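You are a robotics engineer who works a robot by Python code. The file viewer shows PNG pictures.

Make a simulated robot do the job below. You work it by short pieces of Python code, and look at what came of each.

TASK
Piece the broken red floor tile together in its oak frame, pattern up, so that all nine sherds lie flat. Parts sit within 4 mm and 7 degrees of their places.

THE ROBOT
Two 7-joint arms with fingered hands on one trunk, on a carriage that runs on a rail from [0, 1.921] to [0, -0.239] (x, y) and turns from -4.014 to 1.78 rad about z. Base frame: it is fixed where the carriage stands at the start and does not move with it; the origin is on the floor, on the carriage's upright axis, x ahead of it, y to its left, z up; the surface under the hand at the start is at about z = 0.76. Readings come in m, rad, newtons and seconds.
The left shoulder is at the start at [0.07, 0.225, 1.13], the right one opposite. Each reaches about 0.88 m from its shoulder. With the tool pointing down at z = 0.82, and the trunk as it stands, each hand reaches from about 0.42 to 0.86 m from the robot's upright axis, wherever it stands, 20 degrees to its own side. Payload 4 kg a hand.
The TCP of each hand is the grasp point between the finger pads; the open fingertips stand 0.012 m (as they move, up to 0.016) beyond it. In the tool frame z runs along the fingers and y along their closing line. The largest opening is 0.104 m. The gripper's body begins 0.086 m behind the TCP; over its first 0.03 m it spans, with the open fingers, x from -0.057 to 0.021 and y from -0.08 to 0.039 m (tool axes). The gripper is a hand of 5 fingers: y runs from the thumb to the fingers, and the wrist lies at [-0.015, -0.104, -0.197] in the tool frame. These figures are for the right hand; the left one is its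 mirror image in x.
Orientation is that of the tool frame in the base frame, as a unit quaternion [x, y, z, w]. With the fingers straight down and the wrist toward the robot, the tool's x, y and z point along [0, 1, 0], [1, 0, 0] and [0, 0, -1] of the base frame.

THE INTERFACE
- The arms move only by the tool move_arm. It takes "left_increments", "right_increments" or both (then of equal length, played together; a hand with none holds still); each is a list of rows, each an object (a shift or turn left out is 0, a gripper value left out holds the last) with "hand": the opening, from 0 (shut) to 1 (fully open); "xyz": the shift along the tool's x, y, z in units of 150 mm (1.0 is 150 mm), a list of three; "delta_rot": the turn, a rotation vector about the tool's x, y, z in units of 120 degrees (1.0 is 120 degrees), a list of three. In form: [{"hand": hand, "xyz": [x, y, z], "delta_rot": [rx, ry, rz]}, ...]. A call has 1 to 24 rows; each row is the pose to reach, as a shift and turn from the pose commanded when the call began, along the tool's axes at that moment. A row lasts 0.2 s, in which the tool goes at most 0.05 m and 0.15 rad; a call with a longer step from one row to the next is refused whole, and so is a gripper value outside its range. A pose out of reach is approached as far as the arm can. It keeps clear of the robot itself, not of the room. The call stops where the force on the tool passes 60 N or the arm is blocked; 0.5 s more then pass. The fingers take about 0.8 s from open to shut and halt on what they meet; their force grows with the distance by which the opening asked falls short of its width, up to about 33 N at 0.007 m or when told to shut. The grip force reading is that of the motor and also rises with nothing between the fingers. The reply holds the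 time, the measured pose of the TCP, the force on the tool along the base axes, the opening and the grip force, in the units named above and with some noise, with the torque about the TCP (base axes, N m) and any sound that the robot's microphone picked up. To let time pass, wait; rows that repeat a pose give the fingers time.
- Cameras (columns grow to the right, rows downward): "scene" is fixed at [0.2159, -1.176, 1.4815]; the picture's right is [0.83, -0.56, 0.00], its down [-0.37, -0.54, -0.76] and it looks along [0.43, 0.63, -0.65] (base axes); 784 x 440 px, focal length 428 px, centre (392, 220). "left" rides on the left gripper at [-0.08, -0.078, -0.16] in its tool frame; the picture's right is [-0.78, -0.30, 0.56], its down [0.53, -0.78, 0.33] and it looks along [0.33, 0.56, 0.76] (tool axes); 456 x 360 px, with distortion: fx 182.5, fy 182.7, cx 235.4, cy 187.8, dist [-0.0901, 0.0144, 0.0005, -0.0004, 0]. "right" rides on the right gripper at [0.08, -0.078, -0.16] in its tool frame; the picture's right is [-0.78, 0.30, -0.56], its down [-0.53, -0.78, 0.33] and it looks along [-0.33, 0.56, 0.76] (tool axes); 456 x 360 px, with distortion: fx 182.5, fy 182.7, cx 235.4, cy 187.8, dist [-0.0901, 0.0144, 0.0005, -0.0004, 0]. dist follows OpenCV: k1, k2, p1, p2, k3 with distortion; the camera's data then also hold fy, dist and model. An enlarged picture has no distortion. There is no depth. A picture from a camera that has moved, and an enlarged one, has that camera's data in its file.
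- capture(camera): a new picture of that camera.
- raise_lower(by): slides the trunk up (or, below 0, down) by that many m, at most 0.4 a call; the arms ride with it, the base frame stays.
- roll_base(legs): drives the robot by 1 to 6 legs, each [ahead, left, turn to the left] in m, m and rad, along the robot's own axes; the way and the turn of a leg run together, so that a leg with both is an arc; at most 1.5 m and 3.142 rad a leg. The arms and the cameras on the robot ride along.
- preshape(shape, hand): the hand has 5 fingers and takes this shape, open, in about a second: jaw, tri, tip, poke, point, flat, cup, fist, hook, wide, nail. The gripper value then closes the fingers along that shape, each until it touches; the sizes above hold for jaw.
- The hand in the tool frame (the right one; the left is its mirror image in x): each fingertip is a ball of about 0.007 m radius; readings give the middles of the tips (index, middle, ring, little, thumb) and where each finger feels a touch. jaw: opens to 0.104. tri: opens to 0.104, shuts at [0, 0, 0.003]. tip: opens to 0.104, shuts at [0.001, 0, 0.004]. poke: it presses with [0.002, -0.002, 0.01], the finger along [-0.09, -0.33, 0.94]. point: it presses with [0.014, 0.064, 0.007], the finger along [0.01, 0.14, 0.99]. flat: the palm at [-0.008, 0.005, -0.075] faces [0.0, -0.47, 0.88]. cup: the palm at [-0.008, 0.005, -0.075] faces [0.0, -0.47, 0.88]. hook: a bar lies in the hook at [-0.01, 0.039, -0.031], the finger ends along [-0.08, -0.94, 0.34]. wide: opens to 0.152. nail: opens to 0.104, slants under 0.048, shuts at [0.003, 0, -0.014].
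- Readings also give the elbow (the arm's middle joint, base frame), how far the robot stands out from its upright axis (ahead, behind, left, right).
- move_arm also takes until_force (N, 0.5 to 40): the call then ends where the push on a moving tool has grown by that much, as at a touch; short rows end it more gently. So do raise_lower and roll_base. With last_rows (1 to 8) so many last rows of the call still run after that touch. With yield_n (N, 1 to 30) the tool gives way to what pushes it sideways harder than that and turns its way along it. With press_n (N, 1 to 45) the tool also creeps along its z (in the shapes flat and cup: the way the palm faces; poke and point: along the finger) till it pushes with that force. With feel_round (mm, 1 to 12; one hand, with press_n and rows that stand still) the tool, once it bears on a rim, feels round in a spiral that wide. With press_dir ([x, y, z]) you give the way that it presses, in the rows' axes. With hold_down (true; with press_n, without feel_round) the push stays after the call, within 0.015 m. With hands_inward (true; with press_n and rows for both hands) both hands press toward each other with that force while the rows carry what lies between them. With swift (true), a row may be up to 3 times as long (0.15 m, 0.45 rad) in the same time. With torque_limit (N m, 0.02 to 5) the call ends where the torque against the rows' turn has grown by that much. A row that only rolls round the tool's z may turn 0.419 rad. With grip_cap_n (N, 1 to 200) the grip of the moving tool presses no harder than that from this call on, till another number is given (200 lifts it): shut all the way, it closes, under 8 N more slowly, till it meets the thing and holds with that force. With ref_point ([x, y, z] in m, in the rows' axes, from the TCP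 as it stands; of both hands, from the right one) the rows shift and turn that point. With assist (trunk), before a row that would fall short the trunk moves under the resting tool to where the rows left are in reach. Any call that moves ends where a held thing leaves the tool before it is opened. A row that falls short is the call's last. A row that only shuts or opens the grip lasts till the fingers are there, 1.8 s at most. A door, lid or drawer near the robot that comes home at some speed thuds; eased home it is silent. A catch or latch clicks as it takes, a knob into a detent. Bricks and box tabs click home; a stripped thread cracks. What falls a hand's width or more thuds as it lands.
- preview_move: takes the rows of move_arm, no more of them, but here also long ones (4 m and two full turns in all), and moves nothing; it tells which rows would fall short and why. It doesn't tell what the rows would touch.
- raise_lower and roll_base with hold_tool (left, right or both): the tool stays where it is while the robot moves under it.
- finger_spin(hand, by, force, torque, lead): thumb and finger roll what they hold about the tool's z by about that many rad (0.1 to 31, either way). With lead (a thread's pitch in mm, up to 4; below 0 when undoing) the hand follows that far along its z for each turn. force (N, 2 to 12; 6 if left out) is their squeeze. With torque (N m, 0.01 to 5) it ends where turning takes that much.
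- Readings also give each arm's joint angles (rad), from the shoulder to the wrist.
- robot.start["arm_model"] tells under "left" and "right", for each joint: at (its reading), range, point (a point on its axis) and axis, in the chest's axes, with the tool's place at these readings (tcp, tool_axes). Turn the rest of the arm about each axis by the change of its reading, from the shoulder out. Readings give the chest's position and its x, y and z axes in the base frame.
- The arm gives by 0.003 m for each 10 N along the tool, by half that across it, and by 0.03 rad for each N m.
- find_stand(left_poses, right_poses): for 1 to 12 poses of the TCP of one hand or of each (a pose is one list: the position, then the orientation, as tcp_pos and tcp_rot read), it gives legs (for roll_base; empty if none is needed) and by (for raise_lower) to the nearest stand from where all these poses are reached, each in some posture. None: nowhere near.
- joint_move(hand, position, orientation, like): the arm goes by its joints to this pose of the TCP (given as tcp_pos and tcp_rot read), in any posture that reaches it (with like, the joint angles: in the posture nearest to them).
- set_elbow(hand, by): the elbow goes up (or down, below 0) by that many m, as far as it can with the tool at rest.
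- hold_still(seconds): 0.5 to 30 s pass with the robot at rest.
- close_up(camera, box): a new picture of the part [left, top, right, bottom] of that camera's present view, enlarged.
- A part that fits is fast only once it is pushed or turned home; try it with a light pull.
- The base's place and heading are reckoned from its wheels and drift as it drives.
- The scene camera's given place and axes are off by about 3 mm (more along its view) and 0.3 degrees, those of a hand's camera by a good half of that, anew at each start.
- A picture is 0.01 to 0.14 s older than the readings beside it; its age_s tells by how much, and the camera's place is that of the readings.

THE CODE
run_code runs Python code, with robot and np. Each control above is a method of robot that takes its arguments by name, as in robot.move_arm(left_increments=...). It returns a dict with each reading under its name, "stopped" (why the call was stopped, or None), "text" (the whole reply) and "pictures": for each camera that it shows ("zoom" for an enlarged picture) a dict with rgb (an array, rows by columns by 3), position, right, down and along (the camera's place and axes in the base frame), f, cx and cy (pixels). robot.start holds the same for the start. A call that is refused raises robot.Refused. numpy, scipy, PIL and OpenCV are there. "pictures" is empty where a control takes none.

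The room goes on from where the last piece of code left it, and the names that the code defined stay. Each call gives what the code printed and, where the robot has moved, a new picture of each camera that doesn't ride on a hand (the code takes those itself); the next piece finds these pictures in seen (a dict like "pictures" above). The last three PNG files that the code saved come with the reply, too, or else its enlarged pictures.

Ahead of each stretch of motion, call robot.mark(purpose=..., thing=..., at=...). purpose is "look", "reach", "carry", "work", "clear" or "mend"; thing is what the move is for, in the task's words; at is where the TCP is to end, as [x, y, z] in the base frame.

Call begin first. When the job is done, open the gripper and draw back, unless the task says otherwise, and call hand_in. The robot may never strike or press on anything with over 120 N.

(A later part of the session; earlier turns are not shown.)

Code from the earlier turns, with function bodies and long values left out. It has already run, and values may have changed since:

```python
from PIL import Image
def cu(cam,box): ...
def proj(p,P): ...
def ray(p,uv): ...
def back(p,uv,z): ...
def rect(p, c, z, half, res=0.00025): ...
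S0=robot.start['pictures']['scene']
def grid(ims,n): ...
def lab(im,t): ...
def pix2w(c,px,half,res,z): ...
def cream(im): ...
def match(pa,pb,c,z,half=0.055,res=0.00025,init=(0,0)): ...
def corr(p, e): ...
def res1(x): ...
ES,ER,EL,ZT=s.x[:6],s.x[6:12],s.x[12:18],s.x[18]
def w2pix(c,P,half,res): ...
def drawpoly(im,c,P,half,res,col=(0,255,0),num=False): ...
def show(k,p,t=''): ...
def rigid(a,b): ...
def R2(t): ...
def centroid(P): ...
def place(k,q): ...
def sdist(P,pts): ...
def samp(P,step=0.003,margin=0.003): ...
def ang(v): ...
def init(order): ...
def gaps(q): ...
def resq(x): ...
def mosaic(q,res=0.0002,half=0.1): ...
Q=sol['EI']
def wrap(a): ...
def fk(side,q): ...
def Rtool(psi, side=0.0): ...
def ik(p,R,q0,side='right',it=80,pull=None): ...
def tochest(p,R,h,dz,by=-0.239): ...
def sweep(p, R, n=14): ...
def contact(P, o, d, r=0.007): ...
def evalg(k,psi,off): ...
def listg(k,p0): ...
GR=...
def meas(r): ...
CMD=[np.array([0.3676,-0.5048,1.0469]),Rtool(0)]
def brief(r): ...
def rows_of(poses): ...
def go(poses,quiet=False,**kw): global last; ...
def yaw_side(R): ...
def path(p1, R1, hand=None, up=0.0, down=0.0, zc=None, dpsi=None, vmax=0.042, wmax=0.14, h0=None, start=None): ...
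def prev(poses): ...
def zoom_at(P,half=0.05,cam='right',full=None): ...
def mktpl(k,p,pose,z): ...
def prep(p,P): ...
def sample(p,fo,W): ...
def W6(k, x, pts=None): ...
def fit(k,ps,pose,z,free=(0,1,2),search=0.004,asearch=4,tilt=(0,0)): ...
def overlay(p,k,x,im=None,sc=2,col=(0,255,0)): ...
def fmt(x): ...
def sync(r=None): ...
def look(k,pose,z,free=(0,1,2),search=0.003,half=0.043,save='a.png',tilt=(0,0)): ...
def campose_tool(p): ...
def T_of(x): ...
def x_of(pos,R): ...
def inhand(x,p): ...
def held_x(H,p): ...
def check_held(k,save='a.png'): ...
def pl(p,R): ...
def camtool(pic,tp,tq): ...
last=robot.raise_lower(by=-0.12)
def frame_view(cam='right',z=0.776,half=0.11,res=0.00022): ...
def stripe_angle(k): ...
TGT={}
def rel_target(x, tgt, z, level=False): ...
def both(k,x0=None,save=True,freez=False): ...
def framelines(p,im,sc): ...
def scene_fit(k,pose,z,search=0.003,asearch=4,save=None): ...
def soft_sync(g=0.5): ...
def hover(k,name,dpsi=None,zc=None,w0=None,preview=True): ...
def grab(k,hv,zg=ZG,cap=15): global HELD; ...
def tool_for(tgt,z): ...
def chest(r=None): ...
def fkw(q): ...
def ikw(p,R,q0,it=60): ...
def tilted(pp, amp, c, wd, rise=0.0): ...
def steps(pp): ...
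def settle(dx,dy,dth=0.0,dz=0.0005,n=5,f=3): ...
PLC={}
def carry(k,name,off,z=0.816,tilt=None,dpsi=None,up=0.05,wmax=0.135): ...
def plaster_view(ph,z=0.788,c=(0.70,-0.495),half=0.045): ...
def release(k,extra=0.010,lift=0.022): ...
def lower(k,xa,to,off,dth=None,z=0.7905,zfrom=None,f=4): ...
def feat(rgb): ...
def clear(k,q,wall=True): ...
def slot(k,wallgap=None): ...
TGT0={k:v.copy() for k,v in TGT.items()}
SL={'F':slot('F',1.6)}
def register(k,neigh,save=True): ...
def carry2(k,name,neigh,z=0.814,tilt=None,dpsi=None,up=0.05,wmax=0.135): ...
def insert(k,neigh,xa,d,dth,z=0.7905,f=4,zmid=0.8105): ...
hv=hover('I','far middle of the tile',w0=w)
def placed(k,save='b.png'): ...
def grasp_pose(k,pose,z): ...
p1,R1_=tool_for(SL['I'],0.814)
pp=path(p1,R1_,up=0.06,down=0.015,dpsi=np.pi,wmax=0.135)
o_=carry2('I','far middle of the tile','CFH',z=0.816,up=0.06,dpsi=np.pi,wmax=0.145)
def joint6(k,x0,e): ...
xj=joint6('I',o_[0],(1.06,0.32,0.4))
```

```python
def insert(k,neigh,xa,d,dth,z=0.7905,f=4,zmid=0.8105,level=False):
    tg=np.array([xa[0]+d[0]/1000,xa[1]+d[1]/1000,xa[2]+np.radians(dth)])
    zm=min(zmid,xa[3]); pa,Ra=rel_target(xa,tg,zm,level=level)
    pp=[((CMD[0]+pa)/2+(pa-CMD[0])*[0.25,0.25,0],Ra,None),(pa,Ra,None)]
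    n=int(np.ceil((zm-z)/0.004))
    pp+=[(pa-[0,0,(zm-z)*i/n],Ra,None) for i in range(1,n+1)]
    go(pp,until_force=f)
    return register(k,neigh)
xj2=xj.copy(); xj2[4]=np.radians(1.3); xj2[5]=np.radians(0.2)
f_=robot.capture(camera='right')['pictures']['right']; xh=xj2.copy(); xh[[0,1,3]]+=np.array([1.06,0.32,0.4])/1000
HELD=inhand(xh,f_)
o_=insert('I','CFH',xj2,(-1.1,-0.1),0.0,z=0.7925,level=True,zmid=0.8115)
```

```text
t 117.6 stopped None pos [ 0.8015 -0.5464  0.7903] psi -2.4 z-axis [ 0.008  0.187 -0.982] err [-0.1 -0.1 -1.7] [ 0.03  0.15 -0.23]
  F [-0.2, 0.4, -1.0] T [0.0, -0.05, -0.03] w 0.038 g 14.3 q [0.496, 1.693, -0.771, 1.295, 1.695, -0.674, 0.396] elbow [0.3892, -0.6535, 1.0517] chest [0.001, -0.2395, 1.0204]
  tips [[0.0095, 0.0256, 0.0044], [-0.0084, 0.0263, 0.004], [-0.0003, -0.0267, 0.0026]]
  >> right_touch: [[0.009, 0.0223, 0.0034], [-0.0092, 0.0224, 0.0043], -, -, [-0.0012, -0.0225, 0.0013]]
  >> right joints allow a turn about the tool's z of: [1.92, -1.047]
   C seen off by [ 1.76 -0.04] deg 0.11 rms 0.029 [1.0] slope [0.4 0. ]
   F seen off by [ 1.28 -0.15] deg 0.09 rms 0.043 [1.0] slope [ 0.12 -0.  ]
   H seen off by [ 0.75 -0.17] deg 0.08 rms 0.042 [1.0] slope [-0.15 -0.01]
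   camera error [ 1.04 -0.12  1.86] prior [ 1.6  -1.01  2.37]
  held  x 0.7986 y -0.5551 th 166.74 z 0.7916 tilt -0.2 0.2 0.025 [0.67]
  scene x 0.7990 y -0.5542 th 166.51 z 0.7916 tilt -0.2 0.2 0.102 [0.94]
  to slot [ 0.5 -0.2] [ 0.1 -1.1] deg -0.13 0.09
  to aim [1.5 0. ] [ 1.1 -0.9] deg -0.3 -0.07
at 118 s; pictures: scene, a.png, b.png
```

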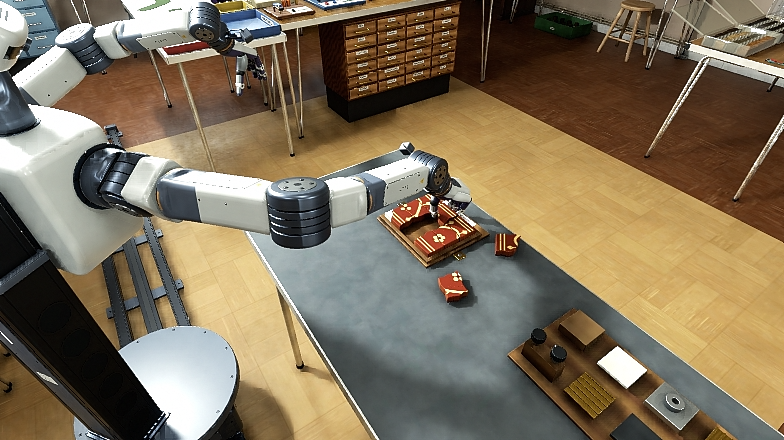

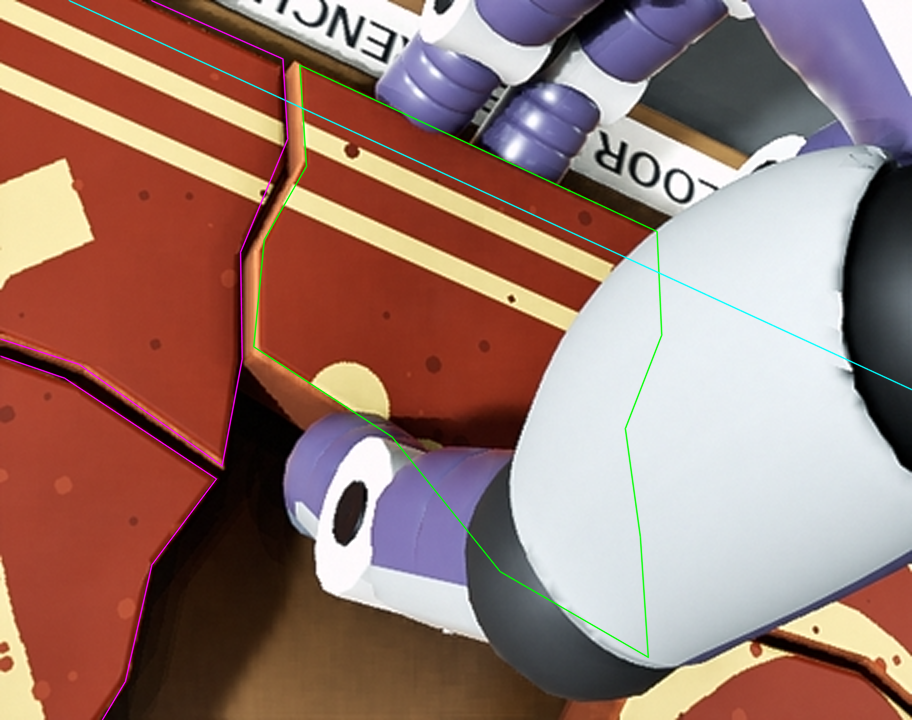

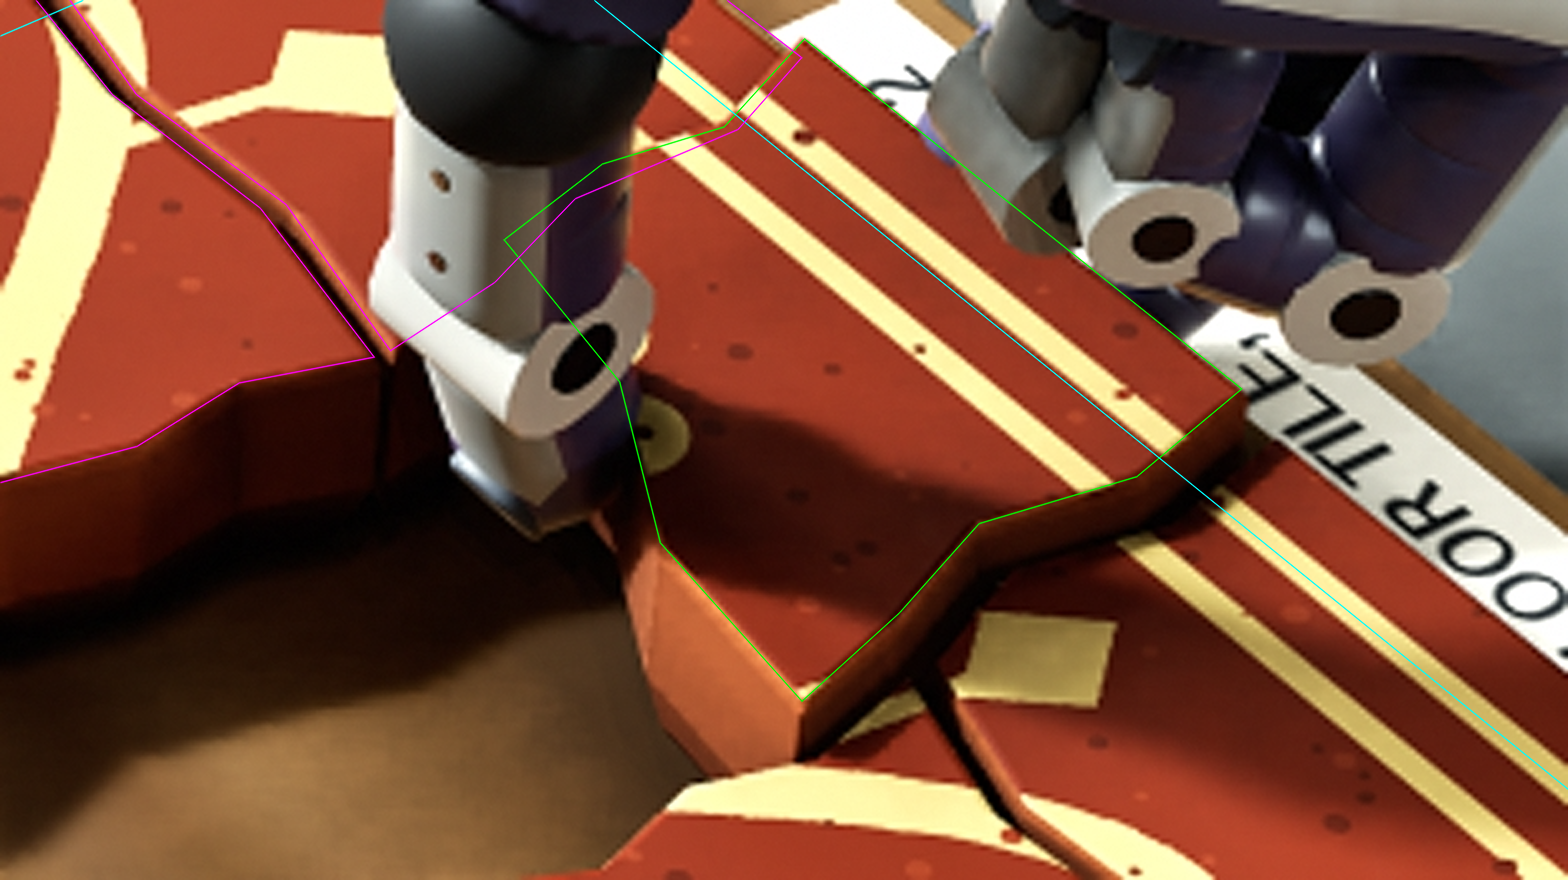

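```python
settle(1.6,0.0,0.0,dz=0.0006)
o_=register('I','CFH')
```

```text
t 119.7 stopped stopped in row 7 (right hand): the force on the tool changed by as much as was asked; the commanded pose now lies on the row's line, as far along as the tool got pos [ 0.8027 -0.5471  0.79  ] psi -2.5 z-axis [ 0.011  0.184 -0.983] err [0. 0. 0.] [0. 0. 0.]
  F [-0.2, 0.6, 0.6] T [-0.01, -0.07, 0.0] w 0.038 g 14.7 q [0.496, 1.682, -0.764, 1.286, 1.686, -0.677, 0.396] elbow [0.3894, -0.6525, 1.0473] chest [0.0008, -0.2394, 1.0204]
  tips [[0.0091, 0.0252, 0.0046], [-0.0084, 0.0263, 0.004], [-0.0003, -0.0267, 0.0026]]
  >> right_touch: [[0.0091, 0.0211, 0.0038], [-0.0094, 0.0217, 0.0046], -, -, [-0.0012, -0.0215, 0.0022]]
  >> right joints allow a turn about the tool's z of: [1.92, -1.047]
  >> stopped in row 7 (right hand): the force on the tool changed by as much as was asked; the commanded pose now lies on the row's line, as far along as the tool got
   C seen off by [0.39 0.21] deg 0.17 rms 0.025 [1.0] slope [ 0.4 -0. ]
   F seen off by [0.09 0.08] deg 0.09 rms 0.038 [1.0] slope [ 0.12 -0.01]
   H seen off by [-0.19  0.08] deg 0.08 rms 0.036 [1.0] slope [-0.15 -0.02]
   camera error [0.   0.14 0.87] prior [1.36 0.38 0.83]
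  held  x 0.8003 y -0.5546 th 166.85 z 0.7906 tilt -0.4 0.2 0.023 [0.67]
  scene x 0.8004 y -0.5542 th 166.59 z 0.7906 tilt -0.4 0.2 0.101 [0.94]
  to slot [-1.2 -0.7] [-1.2 -1.2] deg -0.24 0.02
  to aim [-0.2 -0.5] [-0.3 -1. ] deg -0.41 -0.15
at 120 s; pictures: scene, a.png, b.png
```

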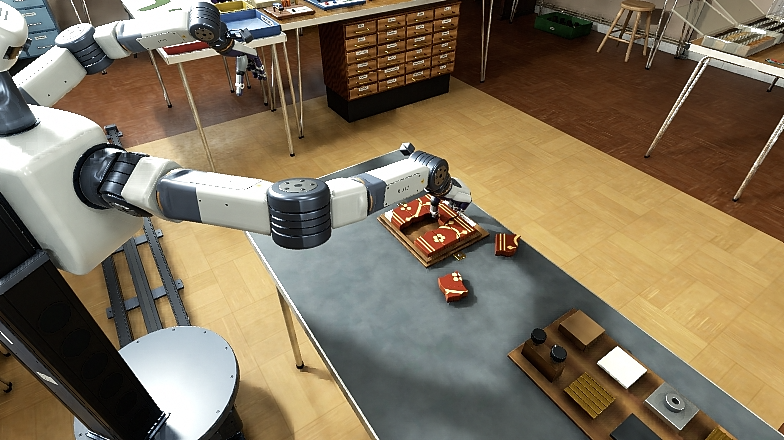

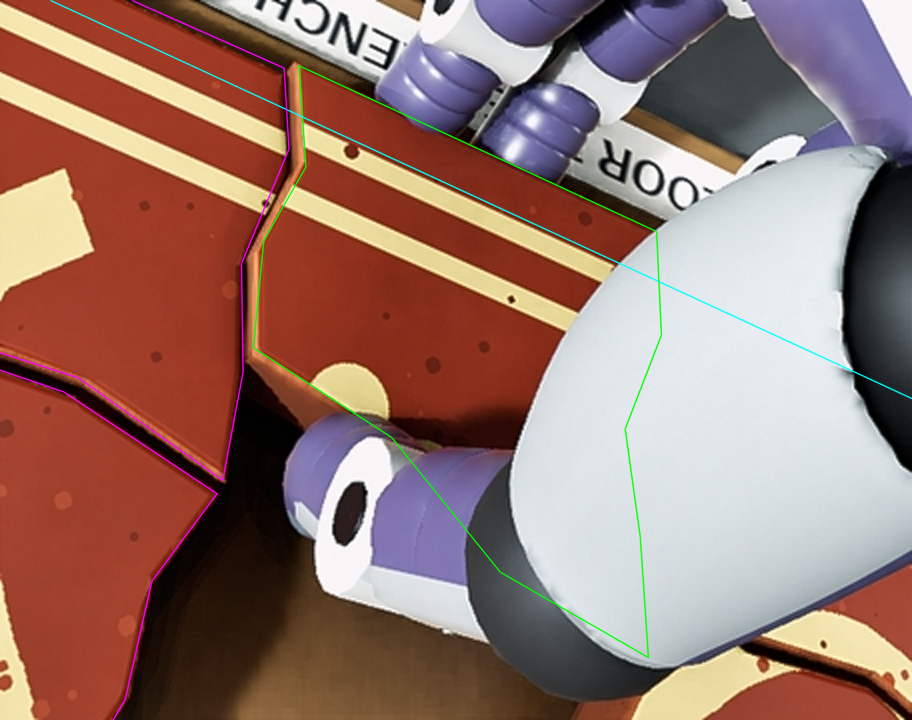

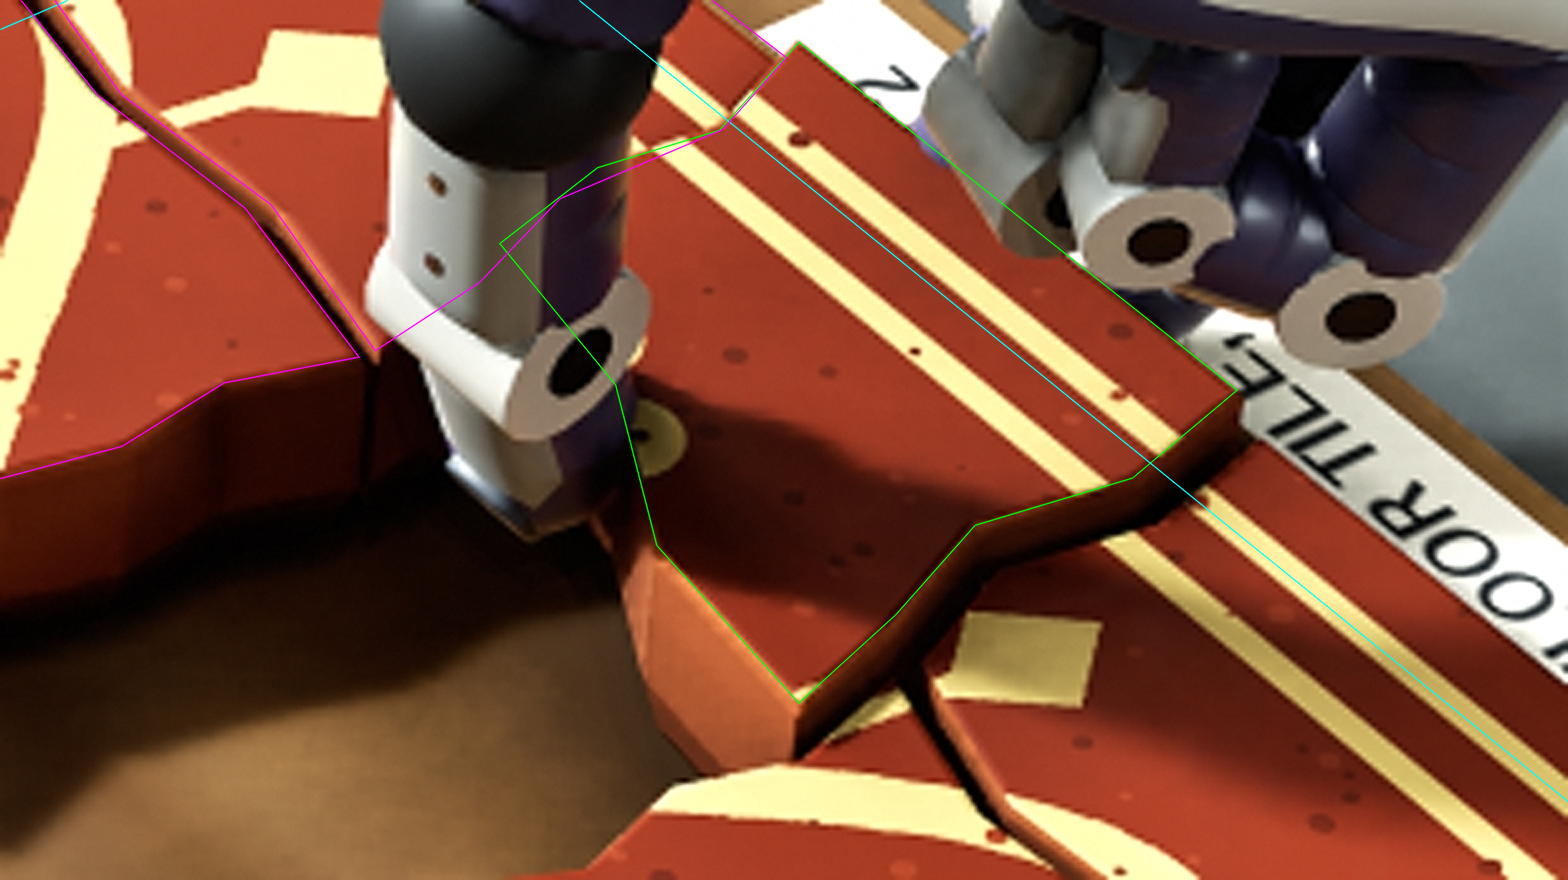

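```python
rel,w=release('I'); go(rel); soft_sync(0.3)
hv=hover('E','near middle of the tile',w0=w)
if hv:
    for k in 'CAHBFDI':
        try: placed(k,'b.png' if k=='I' else None)
        except Exception as ex: print(k,'hidden')
```

```text
t 121.8 stopped None pos [ 0.8031 -0.5457  0.812 ] psi -2.4 z-axis [ 0.008  0.184 -0.983] err [0.4 1.4 0. ] [0.   0.16 0.02]
  F [-0.7, -0.2, -0.2] T [0.0, -0.01, -0.04] w 0.0522 g 0.0 q [0.513, 1.7, -0.731, 1.292, 1.686, -0.73, 0.393] elbow [0.3855, -0.6531, 1.0537] chest [0.0008, -0.2394, 1.0204]
  tips [[0.0083, 0.0337, 0.0039], [-0.0084, 0.0328, 0.004], [-0.0002, -0.0338, 0.0026]]
  >> right joints allow a turn about the tool's z of: [1.92, -1.047]
t 124.2 stopped None pos [ 0.8634 -0.7116  0.8043] psi -48.4 z-axis [ 0.048  0.053 -0.997] err [ 0.5 -0.7 -0.9] [0.36 0.21 0.15]
  F [-1.2, -0.2, -0.2] T [-0.04, 0.02, 0.06] w 0.067 g 0.1 q [0.979, 1.253, -0.471, 0.572, 0.667, -1.154, 0.742] elbow [0.4613, -0.5781, 0.9712] chest [0.0008, -0.2395, 1.0204]
  tips [[0.0086, 0.0411, 0.004], [-0.0082, 0.0402, 0.0039], [-0.0001, -0.0421, 0.0027]]
  >> right joints allow a turn about the tool's z of: [0.349, -0.698]
E hand: x 0.8620 y -0.7132 th -0.02 z 0.7800 tilt 0.0 0.0 rms 0.052 [0.97]
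  scene: x 0.8607 y -0.7131 th -0.01 z 0.7800 tilt 0.0 0.0 0.038 [0.93]  model [ 0.8608 -0.7131  0.    ]
  delta mm [ -1.4  -0.9 -25.9] cam [  81.3  -77.8 -161.1] cam-cmd [2.4 1.2 0.4]
C hidden [0.7] 0.034226011484861374
A placed x 0.8010 y -0.6143 th -146.82 z 0.7880 tilt 0.0 0.0 0.095 [1.0] from nominal [ 1.  -0.2] -0.3
H placed x 0.7020 y -0.4977 th 102.50 z 0.7880 tilt 0.0 0.0 0.017 [0.81] from nominal [-0.8  0.2] 0.3
B placed x 0.7009 y -0.6160 th 132.49 z 0.7880 tilt 0.0 0.0 0.061 [1.0] from nominal [-1.  -1.7] -0.0
F placed x 0.7498 y -0.4963 th 18.40 z 0.7880 tilt 0.0 0.0 0.039 [0.75] from nominal [-0.8  0.2] 0.6
D placed x 0.7514 y -0.6165 th -0.76 z 0.7880 tilt 0.0 0.0 0.022 [1.0] from nominal [0.1 0.2] -0.3
I placed x 0.7993 y -0.5550 th -193.28 z 0.7880 tilt 0.0 0.0 0.014 [1.0] from nominal [0.2 0.4] -0.2
at 124 s; pictures: scene, a.png, b.png
```

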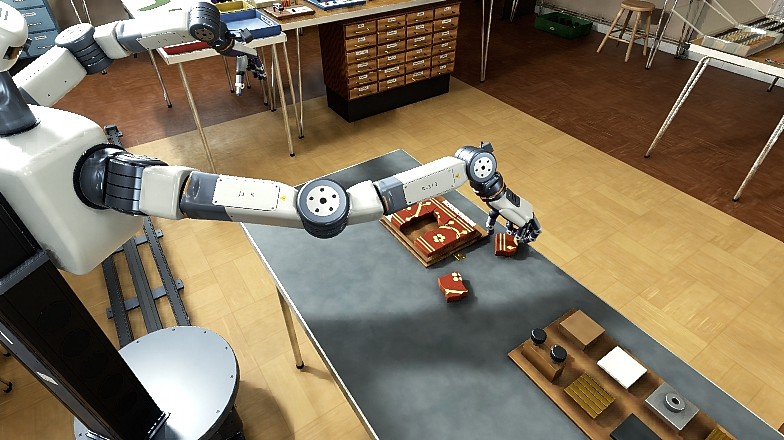

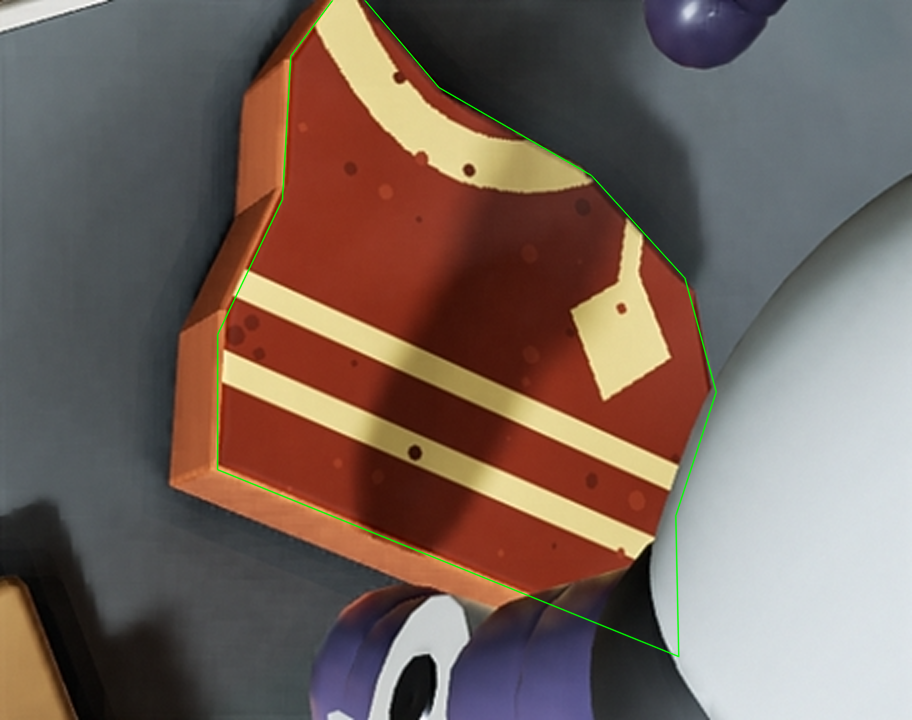

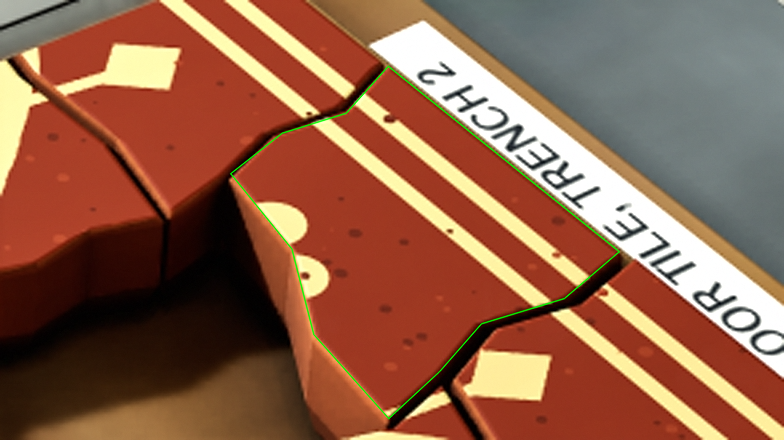

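```python
SL['E']=slot('E',1.6); TGT['E']=slot('E',0.5)
gE=grab('E',hv,zg=0.7795)
if gE and last['right_grasp_force']>10: o_=carry2('E','near middle of the tile','HFC',up=0.06)
```

```text
E slot from nominal [-0.02 -0.92] 0.15 {'H': np.float64(1.26), 'B': np.float64(0.88), 'F': np.float64(0.96), 'wall': np.float64(1.53)}
E slot from nominal [-1.05 -1.12] 0.14 {'H': np.float64(1.15), 'B': np.float64(1.07), 'F': np.float64(1.38), 'wall': np.float64(0.49)}
t 126.8 stopped None pos [ 0.863  -0.7099  0.7787] psi -48.4 z-axis [ 0.058  0.045 -0.997] err [ 1.2  2.3 -0.8] [ 0.14 -0.34  0.18]
  F [-0.5, 0.3, -0.8] T [-0.03, -0.01, -0.01] w 0.0448 g 14.8 q [0.888, 1.25, -0.457, 0.579, 0.7, -1.1, 0.775] elbow [0.4583, -0.5809, 0.9611] chest [0.0009, -0.2395, 1.0204]
  tips [[0.0087, 0.0283, 0.004], [-0.008, 0.0299, 0.0042], [0.0006, -0.031, 0.0033]]
  >> right_mean force: [0.05, 0.16, 0.1]
  >> right_touch: [[0.0084, 0.0245, 0.0037], [-0.008, 0.0253, 0.004], -, -, [0.0003, -0.0261, 0.003]]
  >> right joints allow a turn about the tool's z of: [0.349, -0.698]
E hand: x 0.8615 y -0.7126 th 0.31 z 0.7800 tilt 0.0 0.0 rms 0.049 [0.82]
  6dof x 0.8614 y -0.7126 th 0.43 z 0.7801 tilt 0.5 0.0 0.047
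  held [-3.  -0.5 -1.3] 6dof [-2.9 -0.7 -1.7] cam [  78.9  -76.  -160.4]
10 (np.float64(0.03420158581462295), 0.11742918176286316)
t 129.3 stopped None pos [ 0.7014 -0.5512  0.8119] psi -4.1 z-axis [ 0.01   0.075 -0.997] err [-0.1  1.6 -1. ] [ 0.11 -0.1  -0.11]
  F [0.7, 0.4, -1.6] T [-0.02, 0.0, -0.01] w 0.0441 g 15.3 q [0.578, 2.03, -1.04, 1.766, 1.454, -0.543, 0.819] elbow [0.3185, -0.6696, 1.1431] chest [0.0009, -0.2395, 1.0212]
  tips [[0.0096, 0.0282, 0.0048], [-0.0081, 0.0287, 0.0043], [0.0006, -0.031, 0.0033]]
  >> right_touch: [[0.0087, 0.024, 0.0041], [-0.0073, 0.0254, 0.0042], -, -, [0.0006, -0.0258, 0.0029]]
  >> right joints allow a turn about the tool's z of: [1.571, -0.175]
   H seen off by [ 0.91 -0.01] deg 0.01 rms 0.029 [1.0] slope [ 0.38 -0.09]
   F seen off by [1.36 0.01] deg 0.20 rms 0.037 [1.0] slope [ 0.63 -0.08]
   C seen off by [1.54 0.08] deg -0.01 rms 0.026 [1.0] slope [ 0.89 -0.08]
   camera error [0.66 0.09 0.98] prior [ 1.52 -2.07  1.09]
  held  x 0.7015 y -0.5547 th 44.40 z 0.8127 tilt 0.1 -0.1 0.043 [0.82]
  scene x 0.7014 y -0.5549 th 44.34 z 0.8127 tilt 0.1 -0.1 0.065 [0.86]
  to slot [-0.7 -1.2] [-0.7 -0.9] deg 0.26 0.31
  to aim [-1.8 -1.4] [-1.7 -1.1] deg 0.26 0.31
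at 129 s; pictures: scene, a.png, b.png
```

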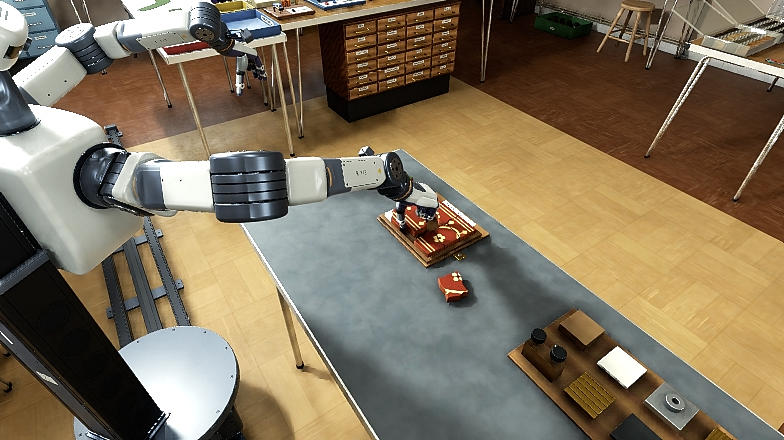

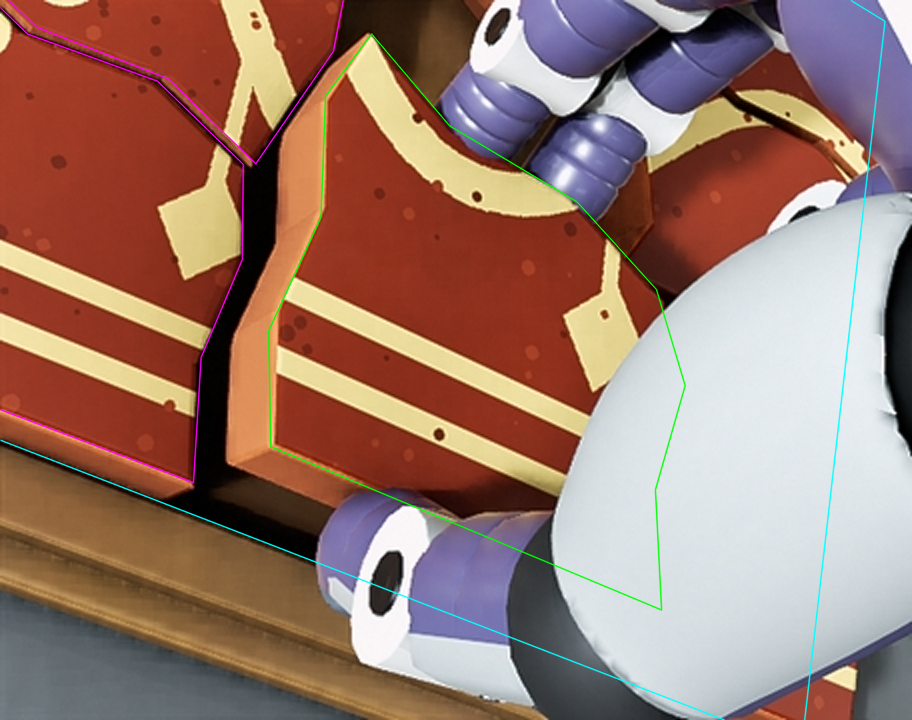

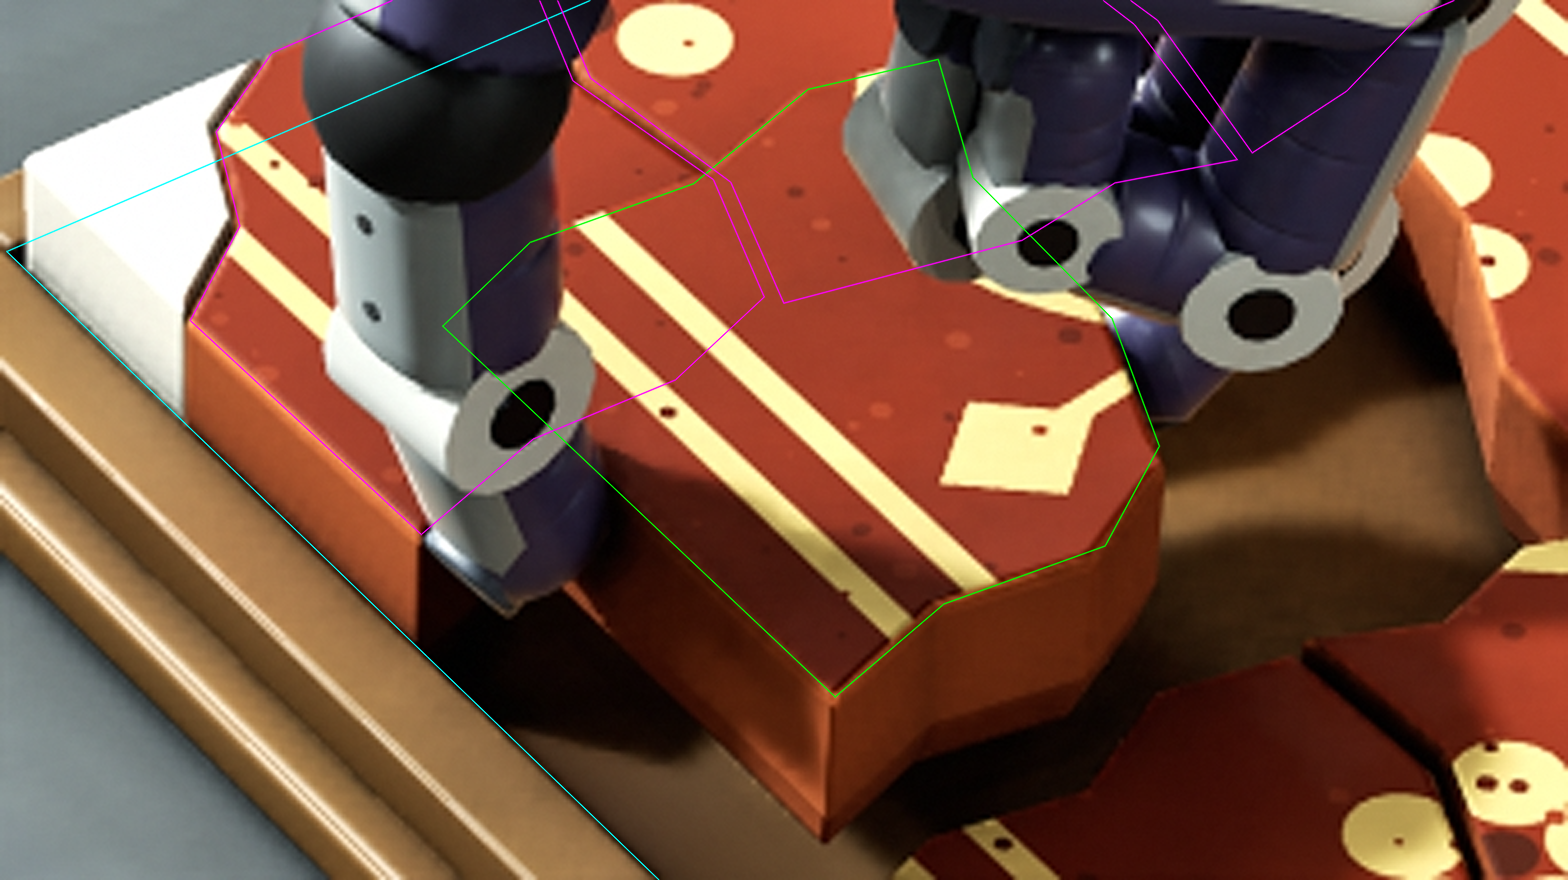

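```python
xa,xb=o_
o_=insert('E','HFC',xa,(-0.7,-1.05),0.28,z=0.791)
```

```text
t 131.1 stopped None pos [ 0.7026 -0.5533  0.7897] psi -3.7 z-axis [ 0.01   0.077 -0.997] err [ 1.9 -0.1 -1.1] [ 0.23 -0.08  0.14]
  F [-0.2, 0.3, -1.2] T [0.0, -0.01, 0.02] w 0.0441 g 15.0 q [0.567, 2.004, -1.079, 1.758, 1.405, -0.497, 0.85] elbow [0.3258, -0.67, 1.1343] chest [0.001, -0.2395, 1.0212]
  tips [[0.0096, 0.0282, 0.0048], [-0.0081, 0.0287, 0.0043], [0.0006, -0.031, 0.0033]]
  >> right_touch: [[0.0087, 0.0238, 0.0038], [-0.0076, 0.0245, 0.0037], -, -, [0.0008, -0.0261, 0.003]]
  >> right joints allow a turn about the tool's z of: [1.745, 0.0]
   H seen off by [ 0.44 -0.22] deg 0.13 rms 0.013 [1.0] slope [ 0.44 -0.09]
   F seen off by [ 0.55 -0.14] deg 0.24 rms 0.034 [1.0] slope [ 0.72 -0.08]
   C seen off by [ 0.44 -0.05] deg 0.19 rms 0.029 [1.0] slope [ 1.02 -0.08]
   camera error [ 0.43 -0.14  0.05] prior [ 0.   -0.69  0.02]
  held  x 0.7015 y -0.5557 th 44.95 z 0.7906 tilt 0.1 -0.1 0.04 [0.82]
  scene x 0.7016 y -0.5551 th 44.76 z 0.7906 tilt 0.1 -0.1 0.083 [0.85]
  to slot [-0.8 -0.1] [-0.9 -0.7] deg -0.29 -0.11
  to aim [-1.8 -0.3] [-1.9 -0.9] deg -0.29 -0.11
at 131 s; pictures: scene, a.png, b.png
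```

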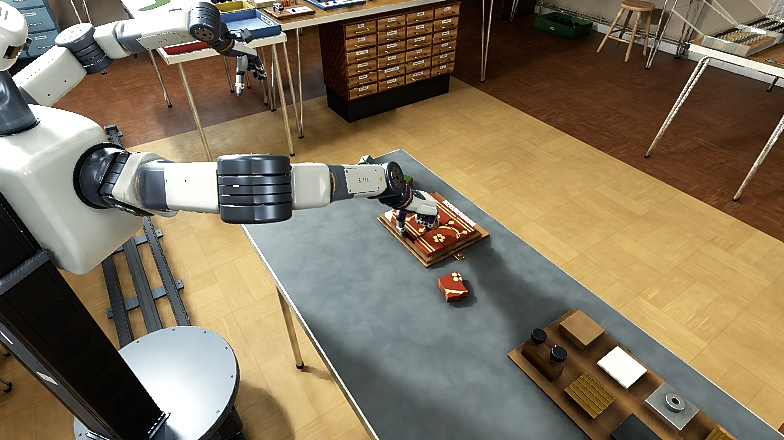

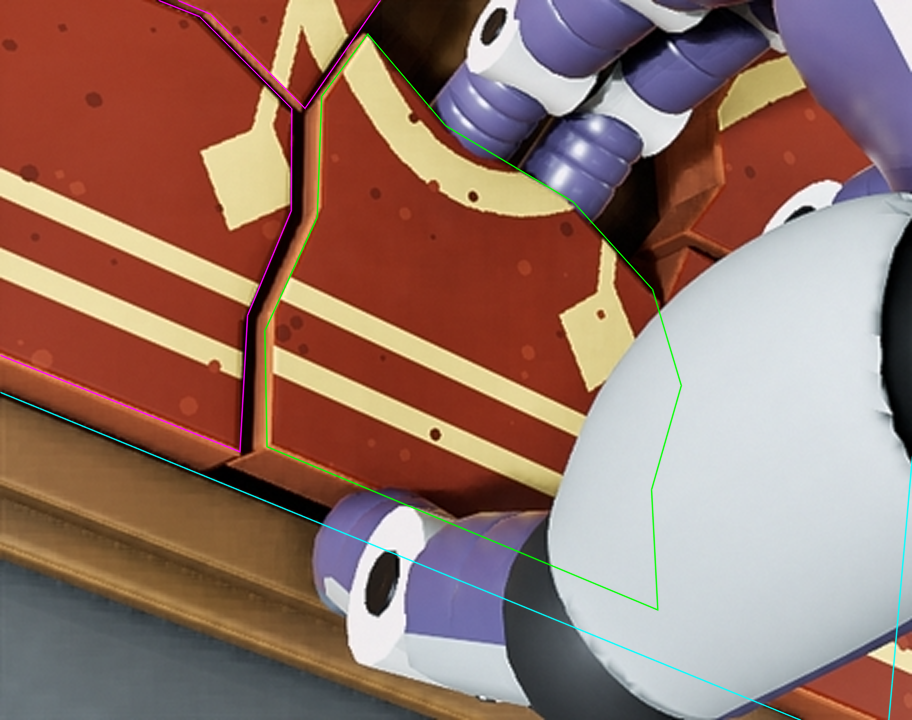

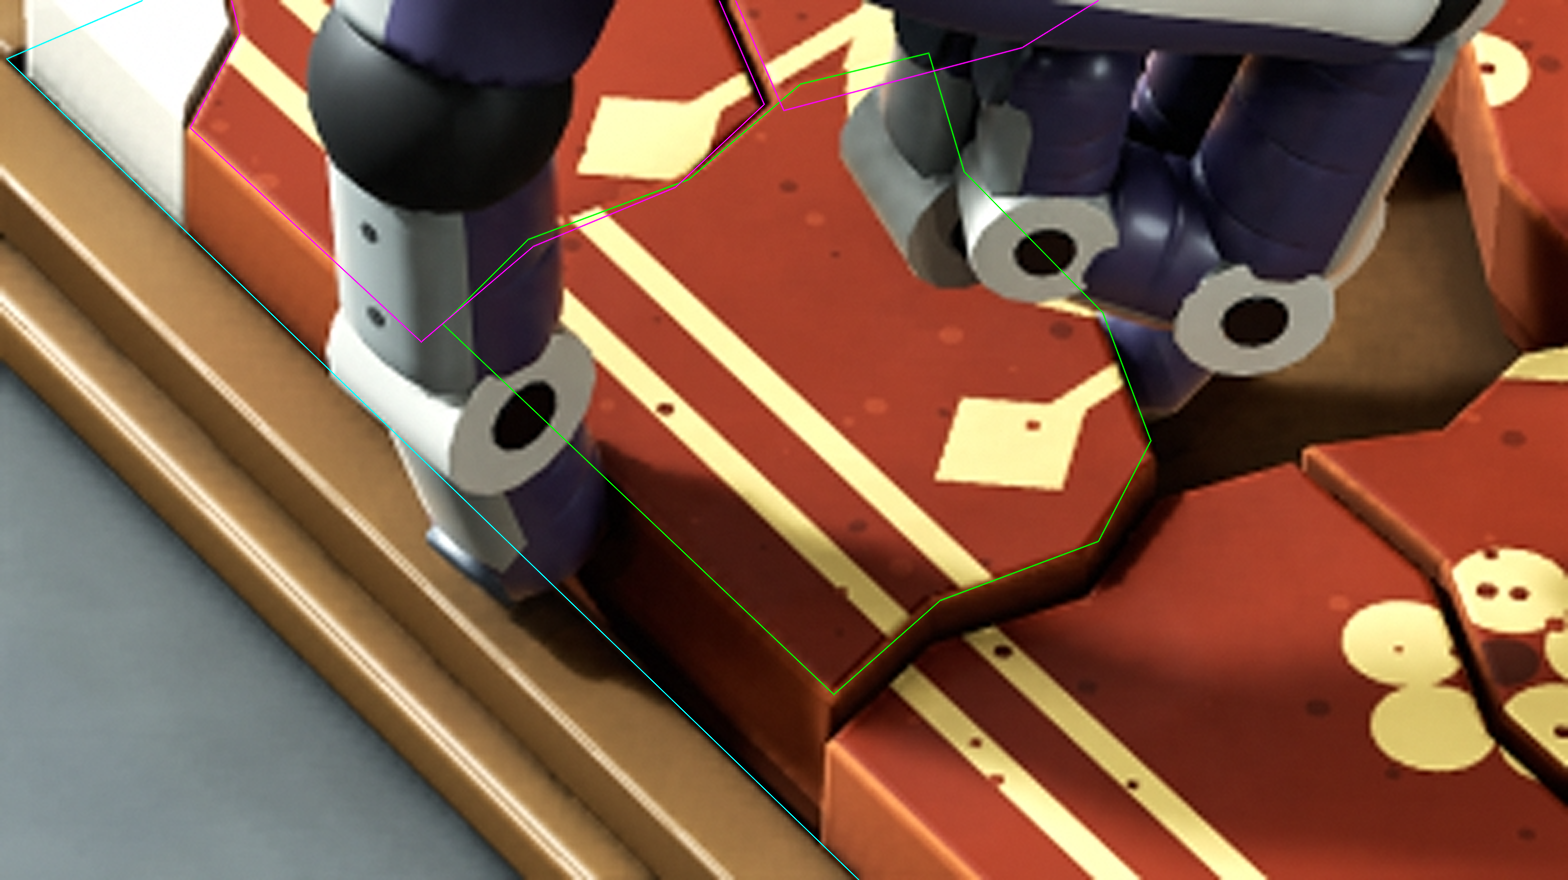

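```python
settle(-1.7,-0.1,-0.2,dz=0.0006)
o_=register('E','HFC')
```

```text
t 133.1 stopped stopped in row 7 (right hand): the force on the tool changed by as much as was asked; the commanded pose now lies on the row's line, as far along as the tool got pos [ 0.701  -0.553   0.7888] psi -3.6 z-axis [ 0.008  0.073 -0.997] err [0. 0. 0.] [0. 0. 0.]
  F [0.9, -0.8, 0.0] T [0.0, 0.04, 0.0] w 0.044 g 15.7 q [0.565, 2.004, -1.086, 1.761, 1.395, -0.494, 0.86] elbow [0.3258, -0.67, 1.1343] chest [0.0008, -0.2394, 1.0212]
  tips [[0.009, 0.0287, 0.0039], [-0.0081, 0.0287, 0.0043], [0.0006, -0.031, 0.0033]]
  >> right_touch: [[0.0097, 0.0242, 0.004], [-0.0072, 0.0257, 0.004], -, -, [0.0001, -0.0276, 0.0039]]
  >> right joints allow a turn about the tool's z of: [1.745, 0.0]
  >> stopped in row 7 (right hand): the force on the tool changed by as much as was asked; the commanded pose now lies on the row's line, as far along as the tool got
   H seen off by [0.51 0.4 ] deg 0.15 rms 0.014 [1.0] slope [ 0.45 -0.1 ]
   F seen off by [0.61 0.54] deg 0.20 rms 0.035 [1.0] slope [ 0.74 -0.09]
   C seen off by [0.67 0.7 ] deg 0.15 rms 0.029 [1.0] slope [ 1.04 -0.08]
   camera error [ 0.63  0.52 -0.05] prior [-0.14 -1.07 -0.89]
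  held  x 0.6997 y -0.5558 th 45.00 z 0.7887 tilt 0.1 -0.1 0.039 [0.83]
  scene x 0.6997 y -0.5556 th 44.82 z 0.7887 tilt 0.1 -0.1 0.086 [0.85]
  to slot [ 1.  -0.1] [ 1.1 -0.2] deg -0.35 -0.17
  to aim [-0.  -0.3] [ 0.  -0.4] deg -0.35 -0.17
at 133 s; pictures: scene, a.png, b.png
```

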